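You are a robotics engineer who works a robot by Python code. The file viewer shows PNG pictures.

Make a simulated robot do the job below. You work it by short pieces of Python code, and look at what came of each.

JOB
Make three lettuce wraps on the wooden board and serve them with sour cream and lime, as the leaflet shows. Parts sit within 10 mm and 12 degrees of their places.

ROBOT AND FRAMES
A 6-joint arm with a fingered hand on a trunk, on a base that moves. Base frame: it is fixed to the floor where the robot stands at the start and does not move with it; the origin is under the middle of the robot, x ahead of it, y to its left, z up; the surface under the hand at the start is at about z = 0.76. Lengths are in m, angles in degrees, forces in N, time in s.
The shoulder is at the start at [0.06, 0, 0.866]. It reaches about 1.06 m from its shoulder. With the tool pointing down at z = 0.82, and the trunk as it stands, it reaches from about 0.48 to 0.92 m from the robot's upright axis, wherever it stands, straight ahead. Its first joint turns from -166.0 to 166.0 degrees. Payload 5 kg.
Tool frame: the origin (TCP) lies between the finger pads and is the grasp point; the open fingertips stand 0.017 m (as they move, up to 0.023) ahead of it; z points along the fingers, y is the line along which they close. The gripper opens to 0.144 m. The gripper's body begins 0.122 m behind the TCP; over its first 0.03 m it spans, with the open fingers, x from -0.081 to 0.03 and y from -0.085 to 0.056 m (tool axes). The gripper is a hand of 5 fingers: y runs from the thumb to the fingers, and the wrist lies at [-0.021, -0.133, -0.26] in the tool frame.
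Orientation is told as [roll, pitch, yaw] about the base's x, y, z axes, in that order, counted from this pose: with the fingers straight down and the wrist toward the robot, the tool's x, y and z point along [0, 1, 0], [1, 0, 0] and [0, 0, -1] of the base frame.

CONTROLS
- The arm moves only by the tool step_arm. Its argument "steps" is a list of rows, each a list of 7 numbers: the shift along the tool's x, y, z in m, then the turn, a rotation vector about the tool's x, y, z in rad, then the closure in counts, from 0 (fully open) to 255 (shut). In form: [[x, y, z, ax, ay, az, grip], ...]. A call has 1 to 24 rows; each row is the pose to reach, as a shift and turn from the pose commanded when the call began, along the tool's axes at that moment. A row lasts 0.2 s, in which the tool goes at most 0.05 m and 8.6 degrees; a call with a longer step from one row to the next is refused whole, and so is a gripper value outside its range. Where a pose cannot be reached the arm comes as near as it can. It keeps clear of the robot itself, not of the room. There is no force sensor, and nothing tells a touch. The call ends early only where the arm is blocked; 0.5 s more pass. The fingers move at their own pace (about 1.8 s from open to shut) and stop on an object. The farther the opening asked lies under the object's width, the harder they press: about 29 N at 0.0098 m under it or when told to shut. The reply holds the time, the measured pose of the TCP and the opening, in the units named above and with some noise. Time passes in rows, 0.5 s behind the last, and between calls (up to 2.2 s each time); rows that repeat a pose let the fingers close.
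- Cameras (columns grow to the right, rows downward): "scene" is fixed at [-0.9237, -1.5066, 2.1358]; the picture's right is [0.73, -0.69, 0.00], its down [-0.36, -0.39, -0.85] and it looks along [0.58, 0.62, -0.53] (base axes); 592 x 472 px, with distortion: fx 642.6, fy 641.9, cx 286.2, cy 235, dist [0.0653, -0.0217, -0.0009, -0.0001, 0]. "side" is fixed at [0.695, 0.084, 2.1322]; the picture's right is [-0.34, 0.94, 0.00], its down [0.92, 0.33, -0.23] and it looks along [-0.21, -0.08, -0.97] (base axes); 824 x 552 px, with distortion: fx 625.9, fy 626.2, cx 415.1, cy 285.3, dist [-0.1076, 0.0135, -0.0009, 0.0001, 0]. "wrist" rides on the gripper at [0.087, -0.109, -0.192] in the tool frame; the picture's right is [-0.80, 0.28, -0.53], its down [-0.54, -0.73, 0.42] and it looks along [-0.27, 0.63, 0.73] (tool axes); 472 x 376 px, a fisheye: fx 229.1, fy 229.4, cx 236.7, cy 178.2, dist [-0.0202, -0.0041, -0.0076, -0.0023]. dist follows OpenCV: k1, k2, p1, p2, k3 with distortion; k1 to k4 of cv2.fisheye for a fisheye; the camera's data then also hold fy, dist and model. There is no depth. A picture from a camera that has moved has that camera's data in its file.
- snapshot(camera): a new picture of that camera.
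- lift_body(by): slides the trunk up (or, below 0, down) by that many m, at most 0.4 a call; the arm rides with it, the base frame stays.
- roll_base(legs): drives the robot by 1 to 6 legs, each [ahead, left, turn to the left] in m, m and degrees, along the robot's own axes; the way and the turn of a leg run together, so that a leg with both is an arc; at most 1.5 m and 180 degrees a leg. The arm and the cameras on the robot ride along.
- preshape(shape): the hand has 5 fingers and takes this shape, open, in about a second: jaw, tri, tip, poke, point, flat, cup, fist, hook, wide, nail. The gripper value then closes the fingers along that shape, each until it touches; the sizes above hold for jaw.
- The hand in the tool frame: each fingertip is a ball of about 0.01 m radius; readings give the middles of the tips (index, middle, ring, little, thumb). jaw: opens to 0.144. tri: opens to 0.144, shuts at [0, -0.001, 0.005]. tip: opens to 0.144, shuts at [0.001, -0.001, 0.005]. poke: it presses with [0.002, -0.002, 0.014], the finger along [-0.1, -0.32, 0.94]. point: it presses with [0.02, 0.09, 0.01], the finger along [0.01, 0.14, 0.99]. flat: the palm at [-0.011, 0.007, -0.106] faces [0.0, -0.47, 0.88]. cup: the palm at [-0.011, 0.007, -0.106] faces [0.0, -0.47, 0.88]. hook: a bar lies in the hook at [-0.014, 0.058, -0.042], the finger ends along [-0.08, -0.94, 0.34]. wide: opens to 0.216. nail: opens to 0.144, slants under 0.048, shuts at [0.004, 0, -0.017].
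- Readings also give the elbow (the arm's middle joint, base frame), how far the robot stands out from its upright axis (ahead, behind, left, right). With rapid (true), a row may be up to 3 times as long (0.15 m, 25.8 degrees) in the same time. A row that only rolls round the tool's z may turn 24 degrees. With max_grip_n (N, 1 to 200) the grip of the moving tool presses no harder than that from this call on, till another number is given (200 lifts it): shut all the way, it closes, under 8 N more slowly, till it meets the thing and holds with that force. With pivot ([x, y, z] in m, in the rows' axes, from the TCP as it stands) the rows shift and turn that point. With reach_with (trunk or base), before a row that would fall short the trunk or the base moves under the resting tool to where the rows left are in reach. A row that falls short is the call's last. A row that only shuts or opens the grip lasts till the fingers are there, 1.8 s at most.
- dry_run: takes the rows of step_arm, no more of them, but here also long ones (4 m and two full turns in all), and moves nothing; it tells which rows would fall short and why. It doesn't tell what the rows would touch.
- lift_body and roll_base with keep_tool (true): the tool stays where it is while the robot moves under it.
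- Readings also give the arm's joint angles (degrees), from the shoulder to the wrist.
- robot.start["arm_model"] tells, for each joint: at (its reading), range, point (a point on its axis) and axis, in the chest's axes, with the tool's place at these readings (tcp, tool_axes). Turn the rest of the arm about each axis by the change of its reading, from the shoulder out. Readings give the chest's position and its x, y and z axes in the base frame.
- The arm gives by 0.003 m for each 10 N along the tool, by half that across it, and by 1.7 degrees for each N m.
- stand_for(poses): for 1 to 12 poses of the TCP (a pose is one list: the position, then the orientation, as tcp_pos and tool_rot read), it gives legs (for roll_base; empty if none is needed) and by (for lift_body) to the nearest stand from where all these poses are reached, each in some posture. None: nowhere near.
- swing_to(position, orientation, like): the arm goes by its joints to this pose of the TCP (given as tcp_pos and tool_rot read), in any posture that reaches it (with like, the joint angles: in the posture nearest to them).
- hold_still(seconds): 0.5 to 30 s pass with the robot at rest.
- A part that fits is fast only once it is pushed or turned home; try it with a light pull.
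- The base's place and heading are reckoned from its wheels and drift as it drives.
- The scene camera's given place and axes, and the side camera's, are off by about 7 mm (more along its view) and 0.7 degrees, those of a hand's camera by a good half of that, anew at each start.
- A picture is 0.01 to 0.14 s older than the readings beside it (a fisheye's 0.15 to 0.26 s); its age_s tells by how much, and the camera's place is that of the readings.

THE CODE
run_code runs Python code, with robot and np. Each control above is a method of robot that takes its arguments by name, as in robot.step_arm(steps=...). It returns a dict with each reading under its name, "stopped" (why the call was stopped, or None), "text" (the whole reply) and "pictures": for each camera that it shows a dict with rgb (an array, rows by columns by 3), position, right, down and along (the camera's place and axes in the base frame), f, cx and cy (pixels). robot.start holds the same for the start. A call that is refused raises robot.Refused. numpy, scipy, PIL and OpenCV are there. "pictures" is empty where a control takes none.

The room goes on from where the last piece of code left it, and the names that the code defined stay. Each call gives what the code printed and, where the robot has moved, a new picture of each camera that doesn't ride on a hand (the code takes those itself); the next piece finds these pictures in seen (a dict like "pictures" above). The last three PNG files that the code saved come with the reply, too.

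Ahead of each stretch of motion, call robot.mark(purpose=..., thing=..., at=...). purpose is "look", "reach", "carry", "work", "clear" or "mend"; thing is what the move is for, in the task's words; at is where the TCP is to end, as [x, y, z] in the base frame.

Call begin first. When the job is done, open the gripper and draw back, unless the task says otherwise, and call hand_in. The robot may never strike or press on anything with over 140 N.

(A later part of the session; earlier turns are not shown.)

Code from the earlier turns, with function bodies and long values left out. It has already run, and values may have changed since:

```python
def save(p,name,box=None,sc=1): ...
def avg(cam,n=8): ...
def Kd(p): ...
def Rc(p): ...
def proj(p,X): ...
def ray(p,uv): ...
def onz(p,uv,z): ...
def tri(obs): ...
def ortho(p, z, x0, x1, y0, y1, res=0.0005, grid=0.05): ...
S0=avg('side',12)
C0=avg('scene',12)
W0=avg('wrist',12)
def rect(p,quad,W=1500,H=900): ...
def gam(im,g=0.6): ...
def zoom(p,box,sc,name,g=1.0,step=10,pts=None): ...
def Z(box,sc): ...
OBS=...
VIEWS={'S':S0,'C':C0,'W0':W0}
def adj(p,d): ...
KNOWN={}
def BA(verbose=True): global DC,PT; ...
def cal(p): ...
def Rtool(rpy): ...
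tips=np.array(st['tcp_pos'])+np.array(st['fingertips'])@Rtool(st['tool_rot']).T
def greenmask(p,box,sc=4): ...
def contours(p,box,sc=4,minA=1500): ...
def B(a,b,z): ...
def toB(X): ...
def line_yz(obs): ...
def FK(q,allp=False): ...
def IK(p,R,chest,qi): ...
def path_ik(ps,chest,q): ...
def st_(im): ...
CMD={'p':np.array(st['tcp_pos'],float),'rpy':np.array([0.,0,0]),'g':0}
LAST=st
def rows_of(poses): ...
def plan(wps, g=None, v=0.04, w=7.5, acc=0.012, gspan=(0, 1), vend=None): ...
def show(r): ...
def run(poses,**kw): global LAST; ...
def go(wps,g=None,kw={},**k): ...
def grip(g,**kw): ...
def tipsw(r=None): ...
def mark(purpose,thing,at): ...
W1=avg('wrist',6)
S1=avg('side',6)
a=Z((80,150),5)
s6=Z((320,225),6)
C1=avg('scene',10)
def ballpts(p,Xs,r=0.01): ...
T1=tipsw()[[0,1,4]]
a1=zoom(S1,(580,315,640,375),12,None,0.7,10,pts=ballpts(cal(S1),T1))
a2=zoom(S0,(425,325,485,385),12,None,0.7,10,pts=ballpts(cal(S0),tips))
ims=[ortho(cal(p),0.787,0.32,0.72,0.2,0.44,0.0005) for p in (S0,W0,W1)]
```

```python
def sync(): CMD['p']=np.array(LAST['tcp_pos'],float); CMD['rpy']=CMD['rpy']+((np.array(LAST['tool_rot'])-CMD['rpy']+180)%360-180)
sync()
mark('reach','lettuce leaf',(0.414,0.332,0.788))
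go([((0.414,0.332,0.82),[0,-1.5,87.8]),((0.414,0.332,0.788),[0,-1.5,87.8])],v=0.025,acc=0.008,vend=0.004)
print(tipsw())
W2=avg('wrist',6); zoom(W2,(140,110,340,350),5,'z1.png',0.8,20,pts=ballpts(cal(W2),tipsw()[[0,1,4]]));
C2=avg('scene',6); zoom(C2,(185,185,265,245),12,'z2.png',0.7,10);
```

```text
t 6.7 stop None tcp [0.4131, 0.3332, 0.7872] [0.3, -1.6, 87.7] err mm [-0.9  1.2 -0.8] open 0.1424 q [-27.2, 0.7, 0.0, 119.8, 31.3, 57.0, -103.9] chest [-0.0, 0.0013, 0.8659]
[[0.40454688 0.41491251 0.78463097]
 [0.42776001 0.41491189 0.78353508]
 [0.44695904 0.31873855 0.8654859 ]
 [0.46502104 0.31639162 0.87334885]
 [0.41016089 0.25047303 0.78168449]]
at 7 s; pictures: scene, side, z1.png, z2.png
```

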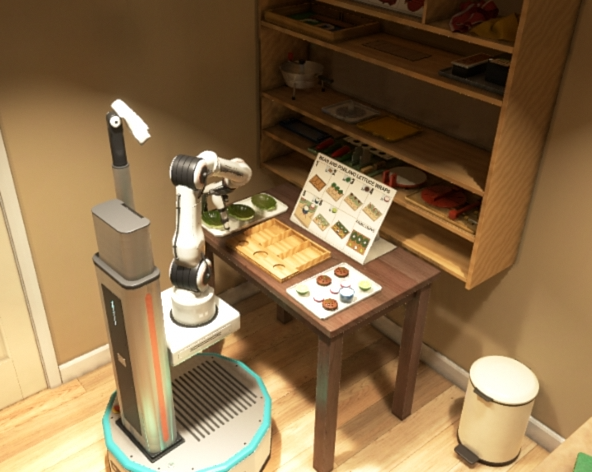

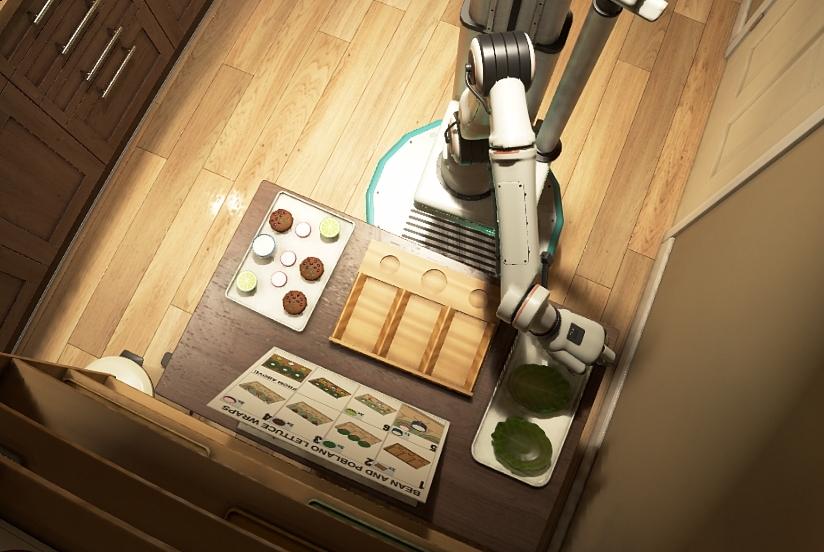

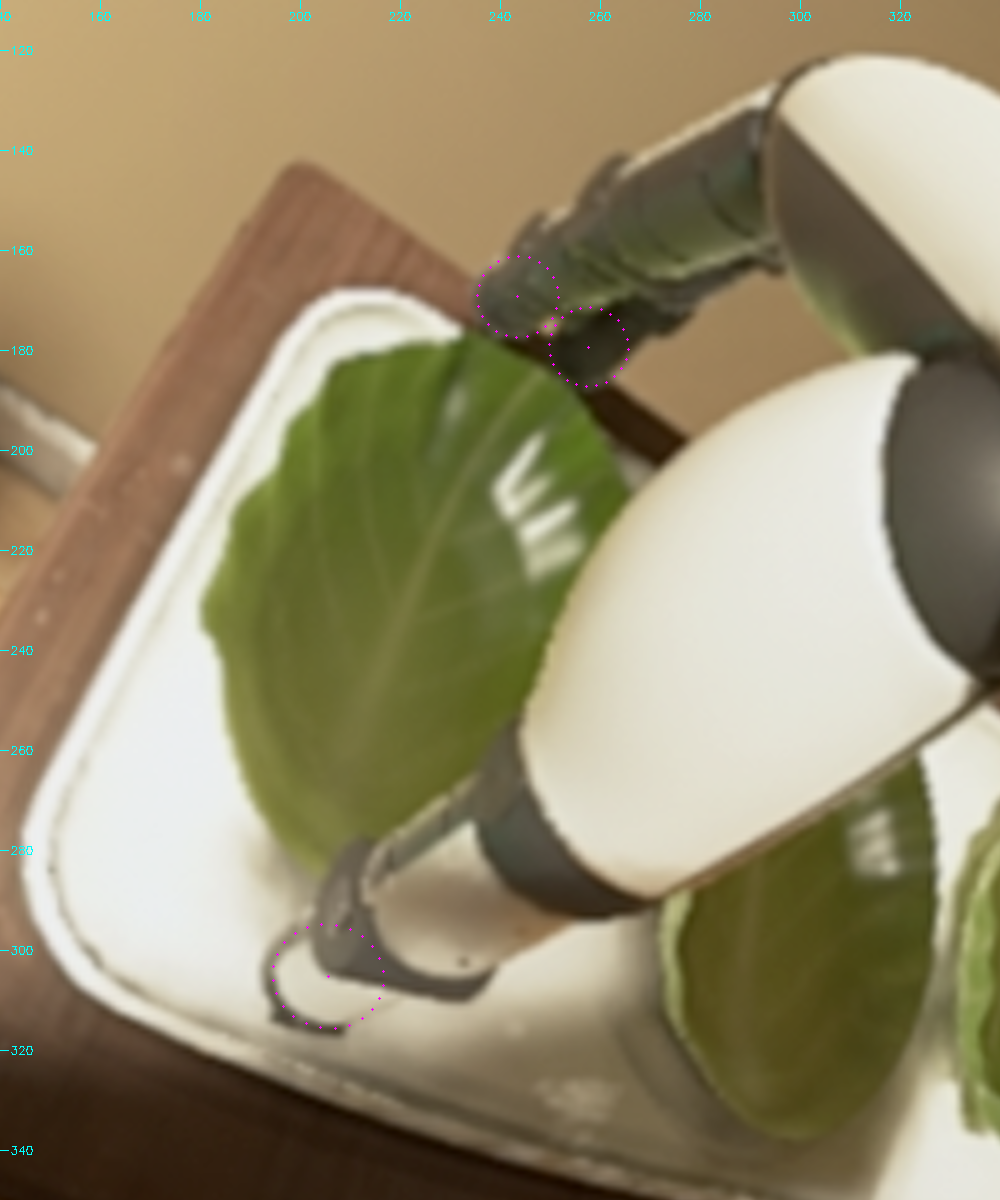

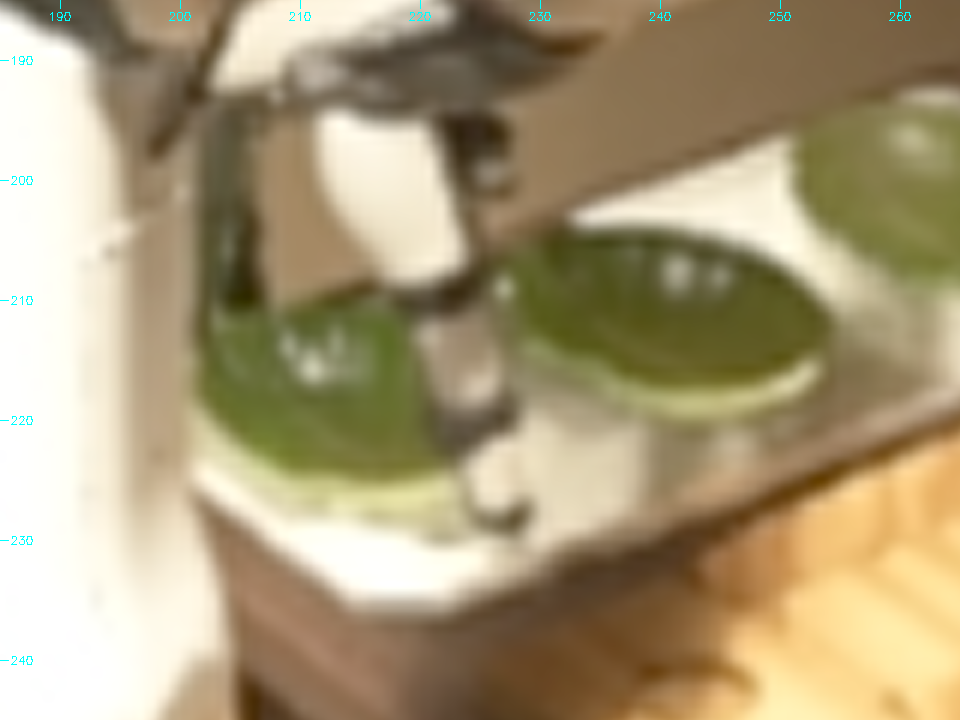

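```python
mark('reach','lettuce leaf',CMD['p'])
r=grip(60,max_grip_n=4); print(r['text']); print(tipsw())
W3=avg('wrist',4); zoom(W3,(140,110,340,350),5,'z1.png',0.8,20,pts=ballpts(cal(W3),tipsw()[[0,1,4]]));
```

```text
t 7.6 stop None tcp [0.4132, 0.3331, 0.7873] [0.3, -1.6, 87.8] err mm [-0.8  1.1 -0.7] open 0.1259 q [-27.2, 0.6, 0.0, 119.8, 31.3, 57.0, -104.0] chest [-0.0001, 0.0013, 0.8659]
time_s: 7.6
tcp_pos: [0.4132, 0.3331, 0.7873]
tool_rot: [0.3, -1.6, 87.8]
opening: 0.1259
shape: tri
fingertips: [[0.0125, 0.0707, 0.0055], [-0.0123, 0.0731, 0.0065], [-0.0353, -0.0092, -0.0826], [-0.0509, -0.0109, -0.0911], [-0.0002, -0.0739, 0.0051]]
joint angles: [-27.2, 0.6, 0.0, 119.8, 31.3, 57.0, -104.0]
elbow: [0.0979, 0.0211, 1.2161]
joints allow a turn about the tool's z of: [30.0, -70.0]
trunk travel left (down, up): [-0.275, 0.315]
robot x, y, heading: [-0.0013, 0.0018, 0.1]
stands out: [0.504, 0.319, 0.437, 0.319]
chest position: [-0.0001, 0.0013, 0.8659]
chest axes: [[1.0, 0.0, -0.0005], [0.0, 1.0, -0.001], [0.0005, 0.001, 1.0]]
[[0.40339939 0.40435292 0.7838417 ]
 [0.42826885 0.40582993 0.78277932]
 [0.4484643  0.32023925 0.86942503]
 [0.46402281 0.31770574 0.87779248]
 [0.41054288 0.25941893 0.7801376 ]]
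at 8 s; pictures: scene, side, z1.png
```

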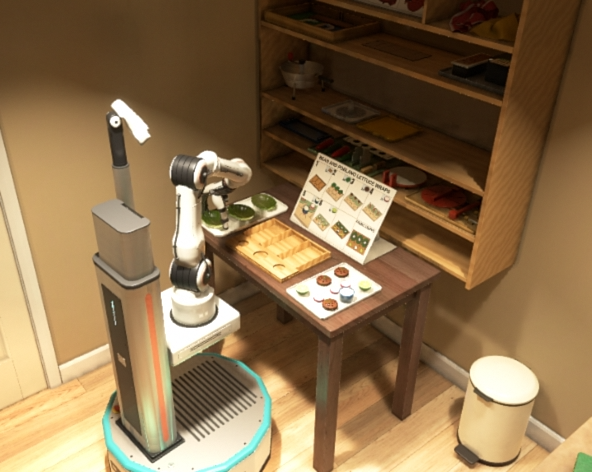

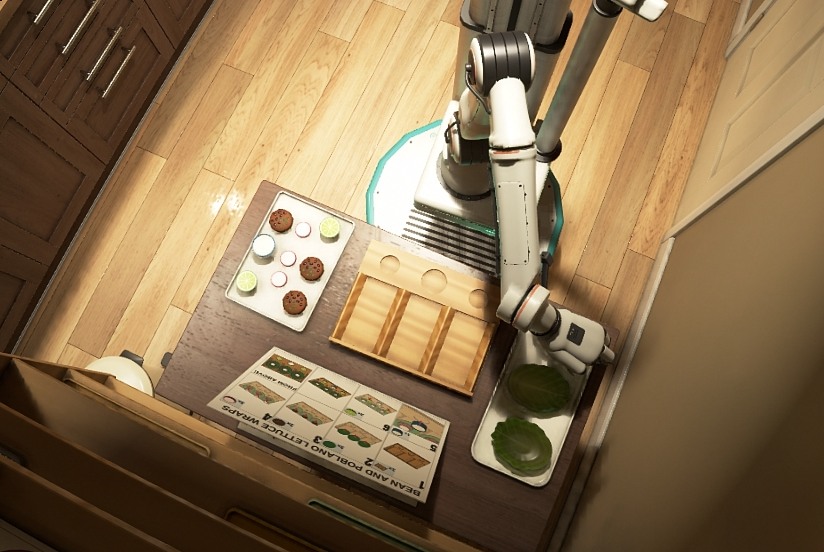

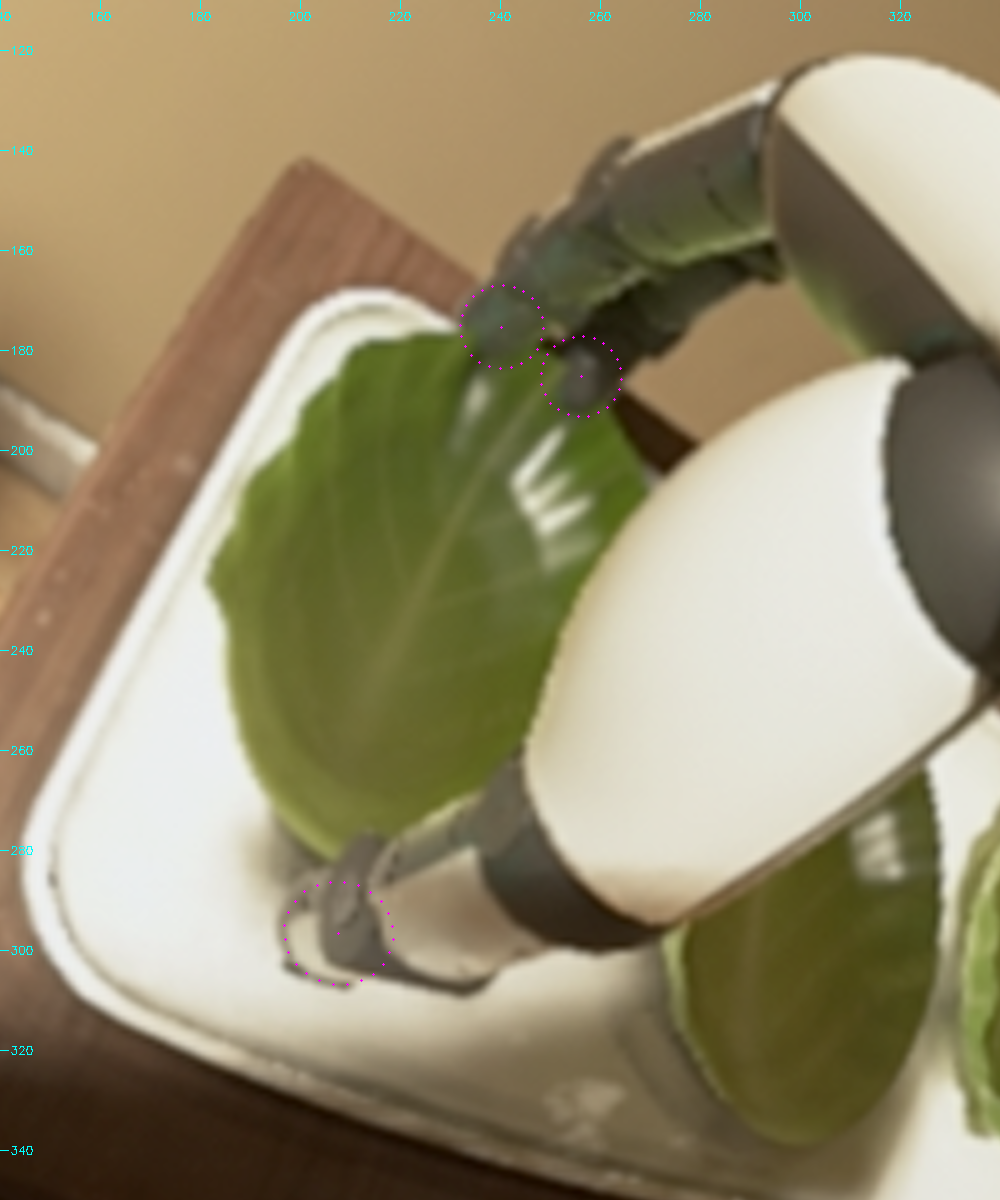

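```python
W3=avg('wrist',12)
def en(im): return np.clip(im.astype(float)*2.2,0,255).astype(np.uint8)
a1=zoom(W2,(215,155,280,210),11,None,0.9,10); a2=zoom(W3,(215,155,280,210),11,None,0.9,10)
save(en(np.hstack([a1,a2])),'z1.png')
ims=[ortho(cal(p),0.786,0.34,0.49,0.24,0.43,0.0004) for p in (S0,W2,W3)]
save(gam(np.hstack(ims),0.7),'z2.png')
C3=avg('scene',10)
save(np.hstack([zoom(p,(195,200,235,235),12,None,0.7,10) for p in (C0,C2,C3)]),'z3.png')
```

```text
at 8 s; pictures: z1.png, z2.png, z3.png
```

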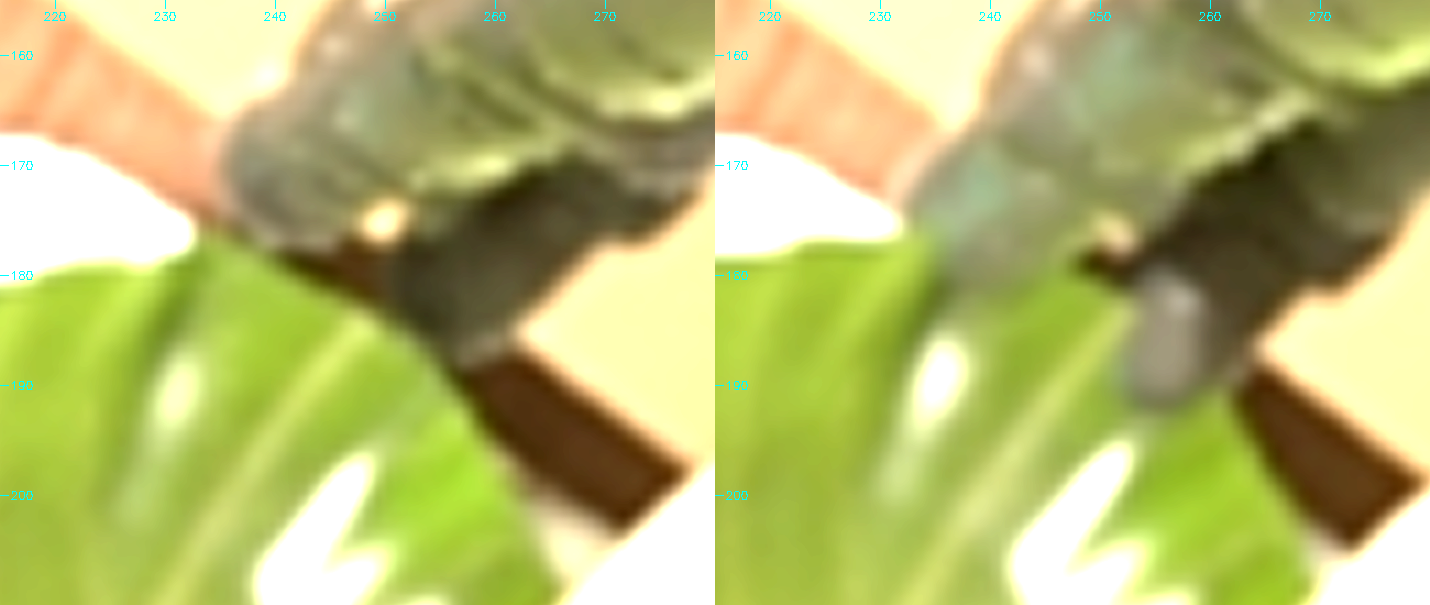

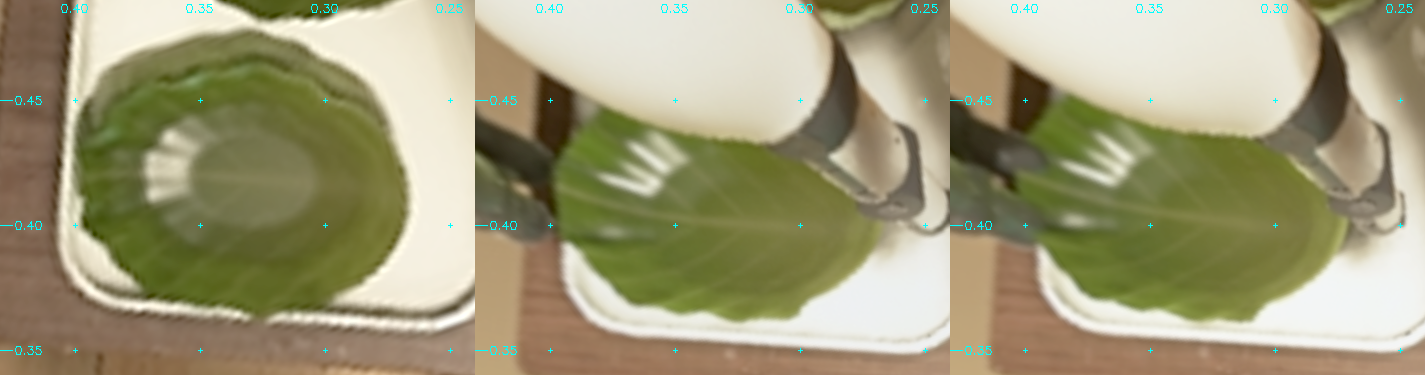

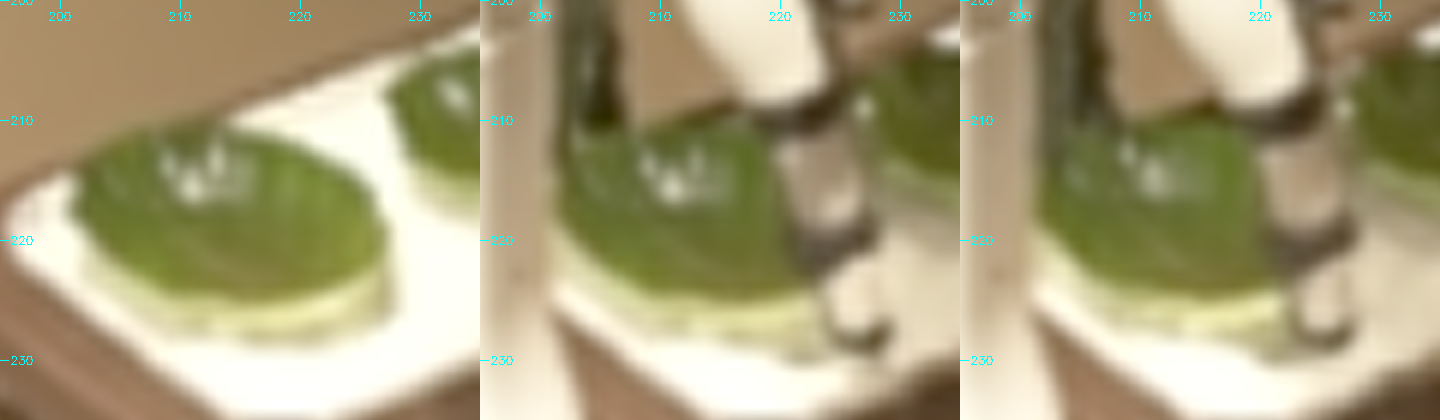

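```python
byaw=np.arctan2(*(PT['hL']-PT['hR'])[[1,0]])-np.pi/2; print(np.degrees(byaw), np.degrees(np.arctan2(*(PT['bFL']-PT['bFR'])[[1,0]]))-90, np.degrees(np.arctan2(*(PT['bFR']-PT['bNR'])[[1,0]])))
byaw=np.radians(-1.9); BO=np.array([PT['hM'][0],PT['hM'][1],0])
mark('carry','lettuce leaf',B(0.12,-0.106,0.796))
go([((0.414,0.332,0.84),[0,-1.5,87.8])],v=0.02,acc=0.005,vend=0.012)
print(LAST['fingertips'])
W4=avg('wrist',6); C4=avg('scene',6)
save(np.hstack([zoom(p,(170,140,310,320),5,None,0.7,20) for p in (W3,W4)]),'z1.png')
zoom(C4,(185,175,265,245),12,'z2.png',0.7,10);
```

```text
-1.95313517752683 -1.9702771117669045 -1.7705503456439715
t 9.1 stop None tcp [0.4136, 0.3329, 0.8403] [0.2, -1.6, 87.8] err mm [-0.4  0.9  0.3] open 0.1235 q [-27.2, -2.5, 0.0, 115.4, 25.1, 63.5, -99.3] chest [-0.0001, 0.0013, 0.8658]
[[0.0122, 0.0698, 0.0062], [-0.013, 0.0721, 0.0058], [-0.0368, -0.0079, -0.0885], [-0.0519, -0.0094, -0.0954], [0.0001, -0.0735, 0.0039]]
at 9 s; pictures: scene, side, z1.png, z2.png
```

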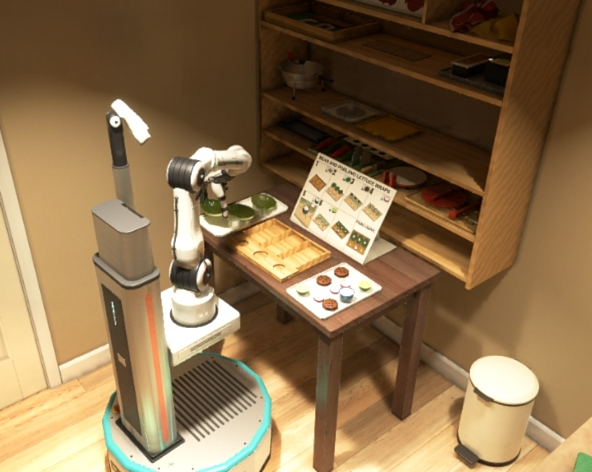

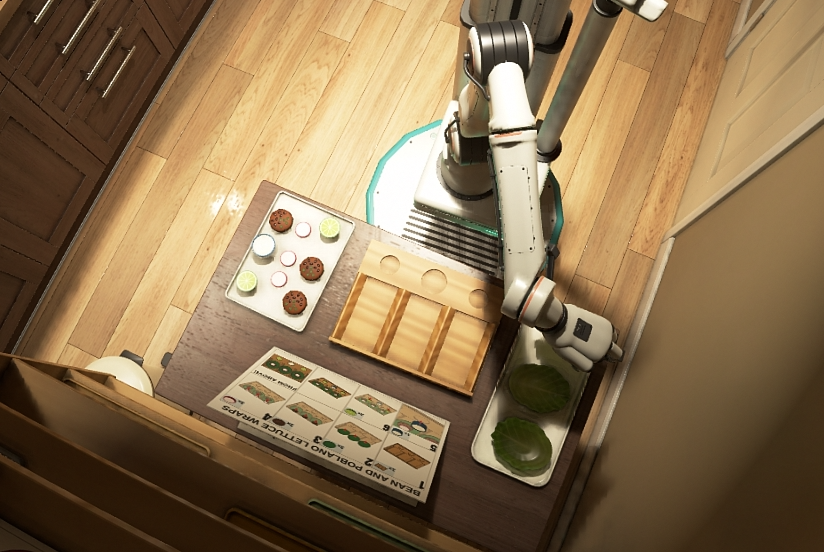

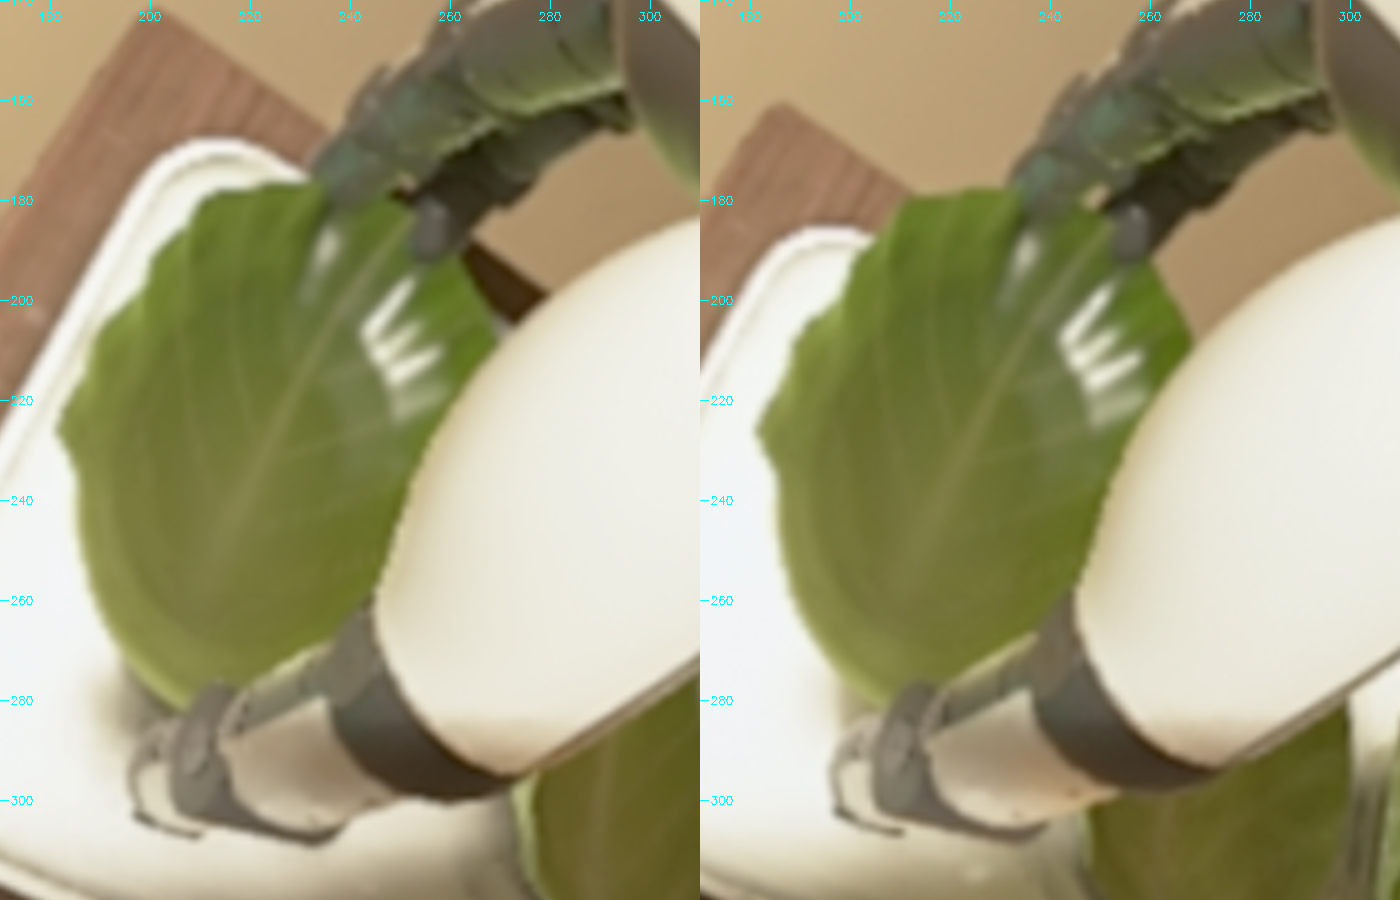

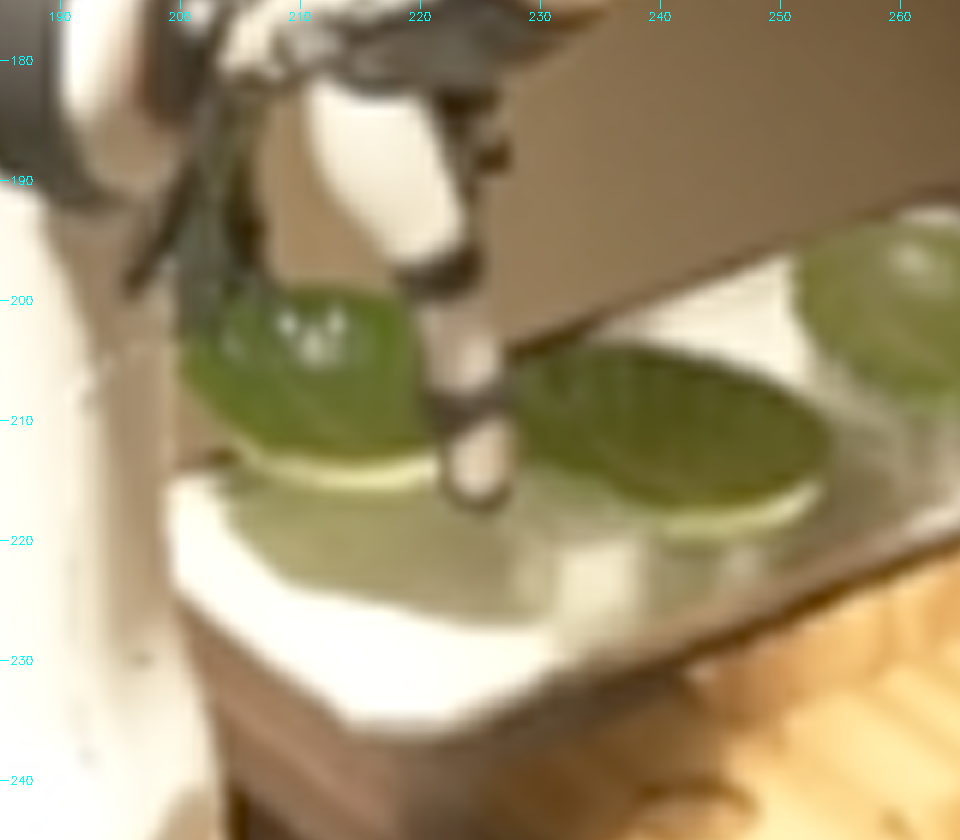

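```python
BY=-1.9
tg=B(0.116,-0.106,0.825)
pl=plan([((0.44,0.22,0.865),[0,-1.5,62]),(B(0.116,-0.06,0.855),[0,-1.5,4]),(tg,[0,-1.5,BY])],v=0.035,w=6.5,acc=0.008,vend=0.006)
print(len(pl),robot.dry_run(steps=rows_of(pl))['text'])
run(pl); print(LAST['fingertips'])
W5=avg('wrist',8); C5=avg('scene',6); S5=avg('side',4)
zoom(W5,(0,0,472,376),3,'z1.png',0.9,20);
zoom(C5,(250,190,350,290),10,'z2.png',1,10);
```

```text
19 every row is in reach
fingertips at the last pose, as now bent (base frame): [[0.569, -0.083, 0.82], [0.57, -0.108, 0.82], [0.487, -0.128, 0.911], [0.484, -0.144, 0.919], [0.425, -0.09, 0.818]]
t 13.9 stop None tcp [0.4985, -0.0934, 0.8246] [0.1, -1.3, -1.7] err mm [ 1.4  0.2 -0.4] open 0.1109 q [20.4, -17.9, 0.0, 132.2, 13.6, 35.9, -43.8] chest [-0.0003, 0.0006, 0.8659]
[[0.0117, 0.0642, 0.0053], [-0.0127, 0.0653, 0.006], [-0.0344, -0.0097, -0.079], [-0.0517, -0.0118, -0.088], [0.0, -0.0663, 0.0044]]
at 14 s; pictures: scene, side, z1.png, z2.png
```

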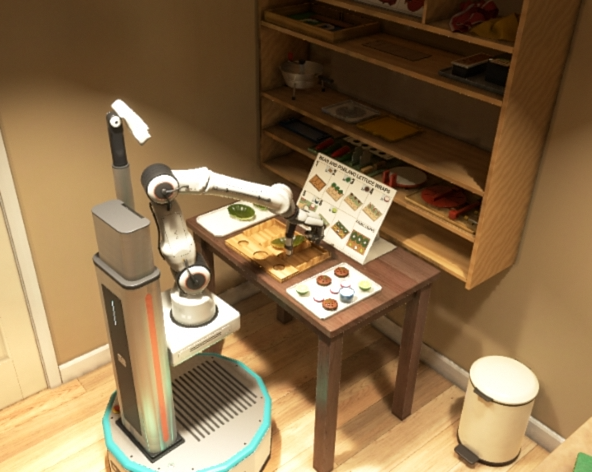

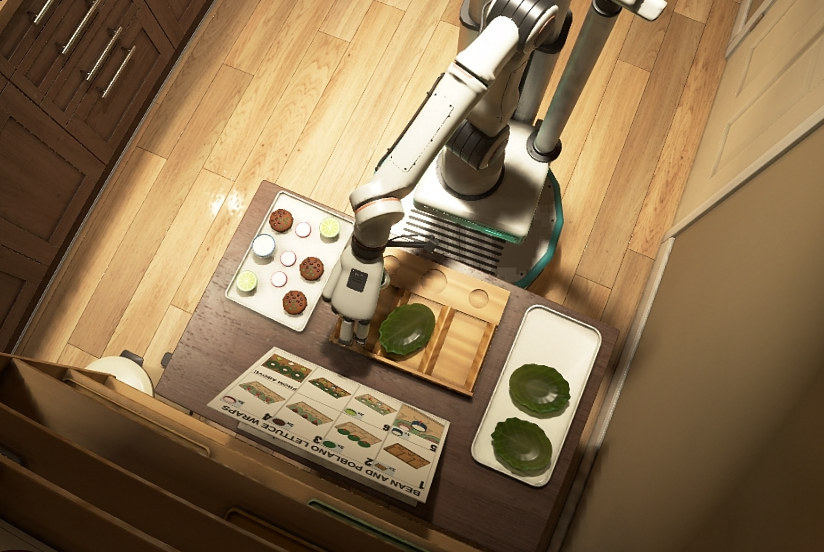

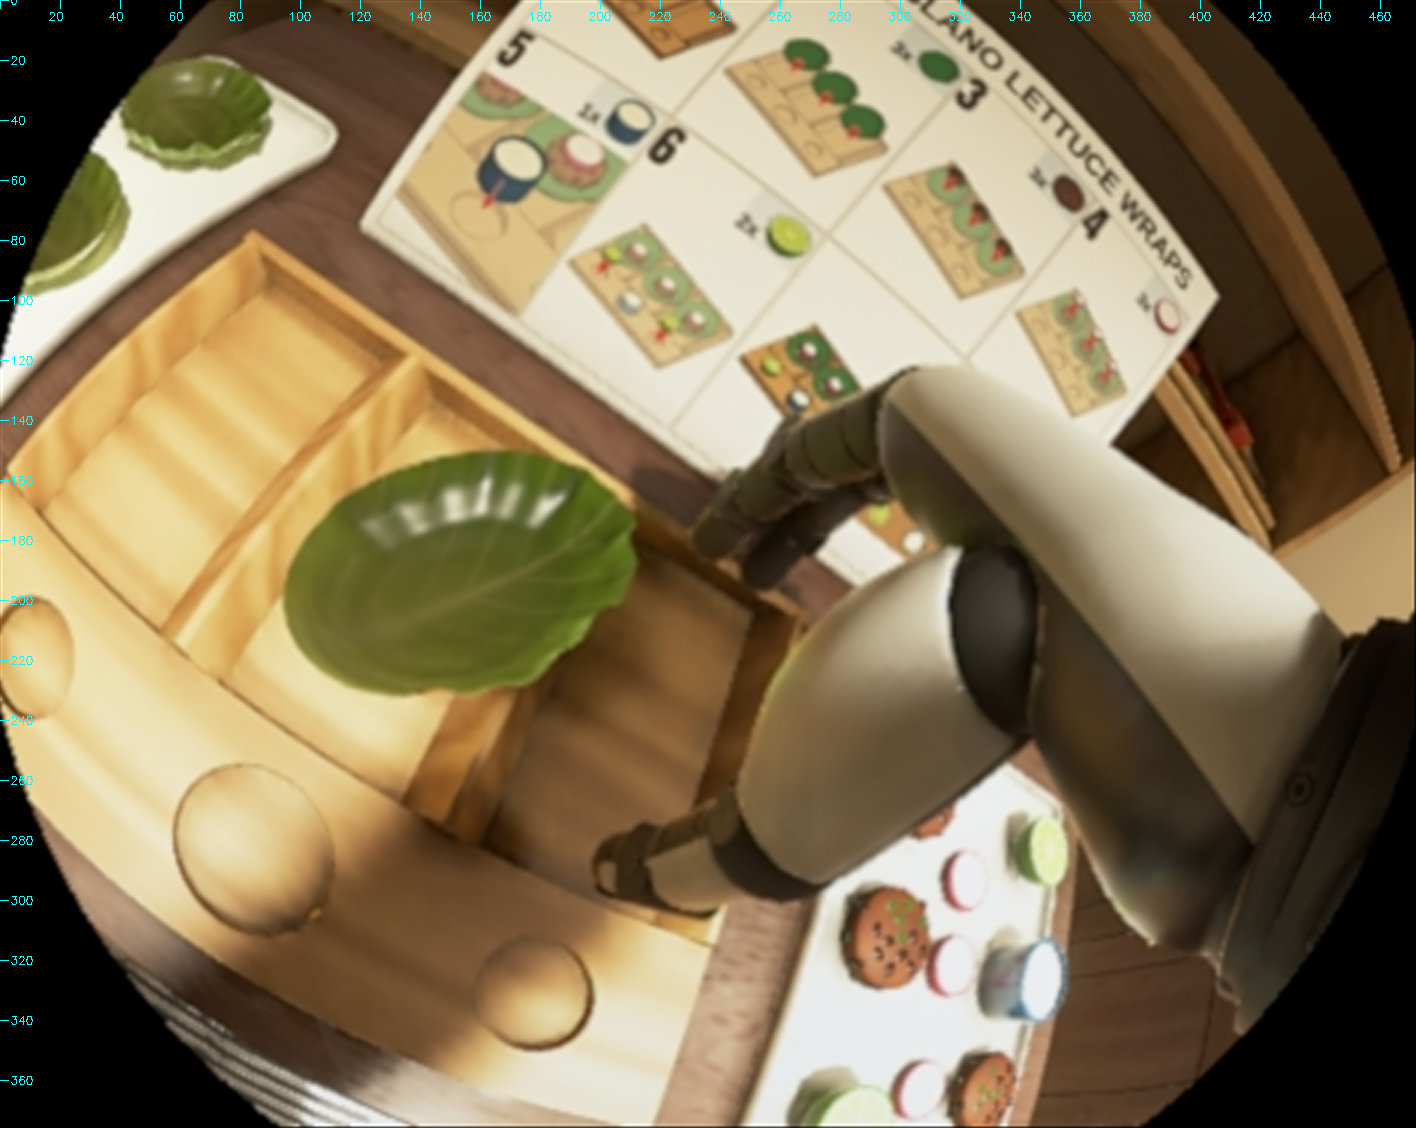

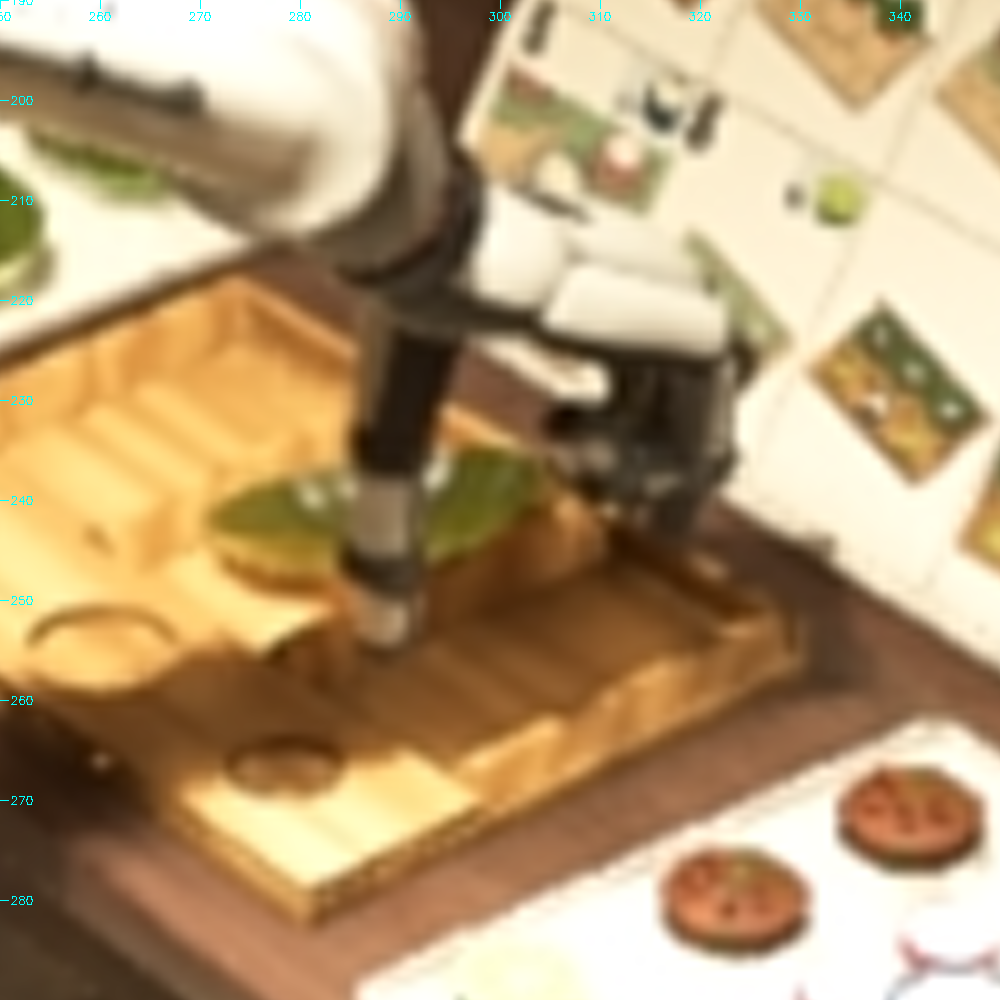

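```python
W5=avg('wrist',14); S5=avg('side',8); C5=avg('scene',10)
zoom(W5,(0,5,125,105),11,'z1.png',0.8,10);
zoom(W5,(0,60,280,376),4,'z2.png',1,10);
zoom(W5,(250,240,370,376),8,'z3.png',1.2,10);
```

```text
at 14 s; pictures: z1.png, z2.png, z3.png
```

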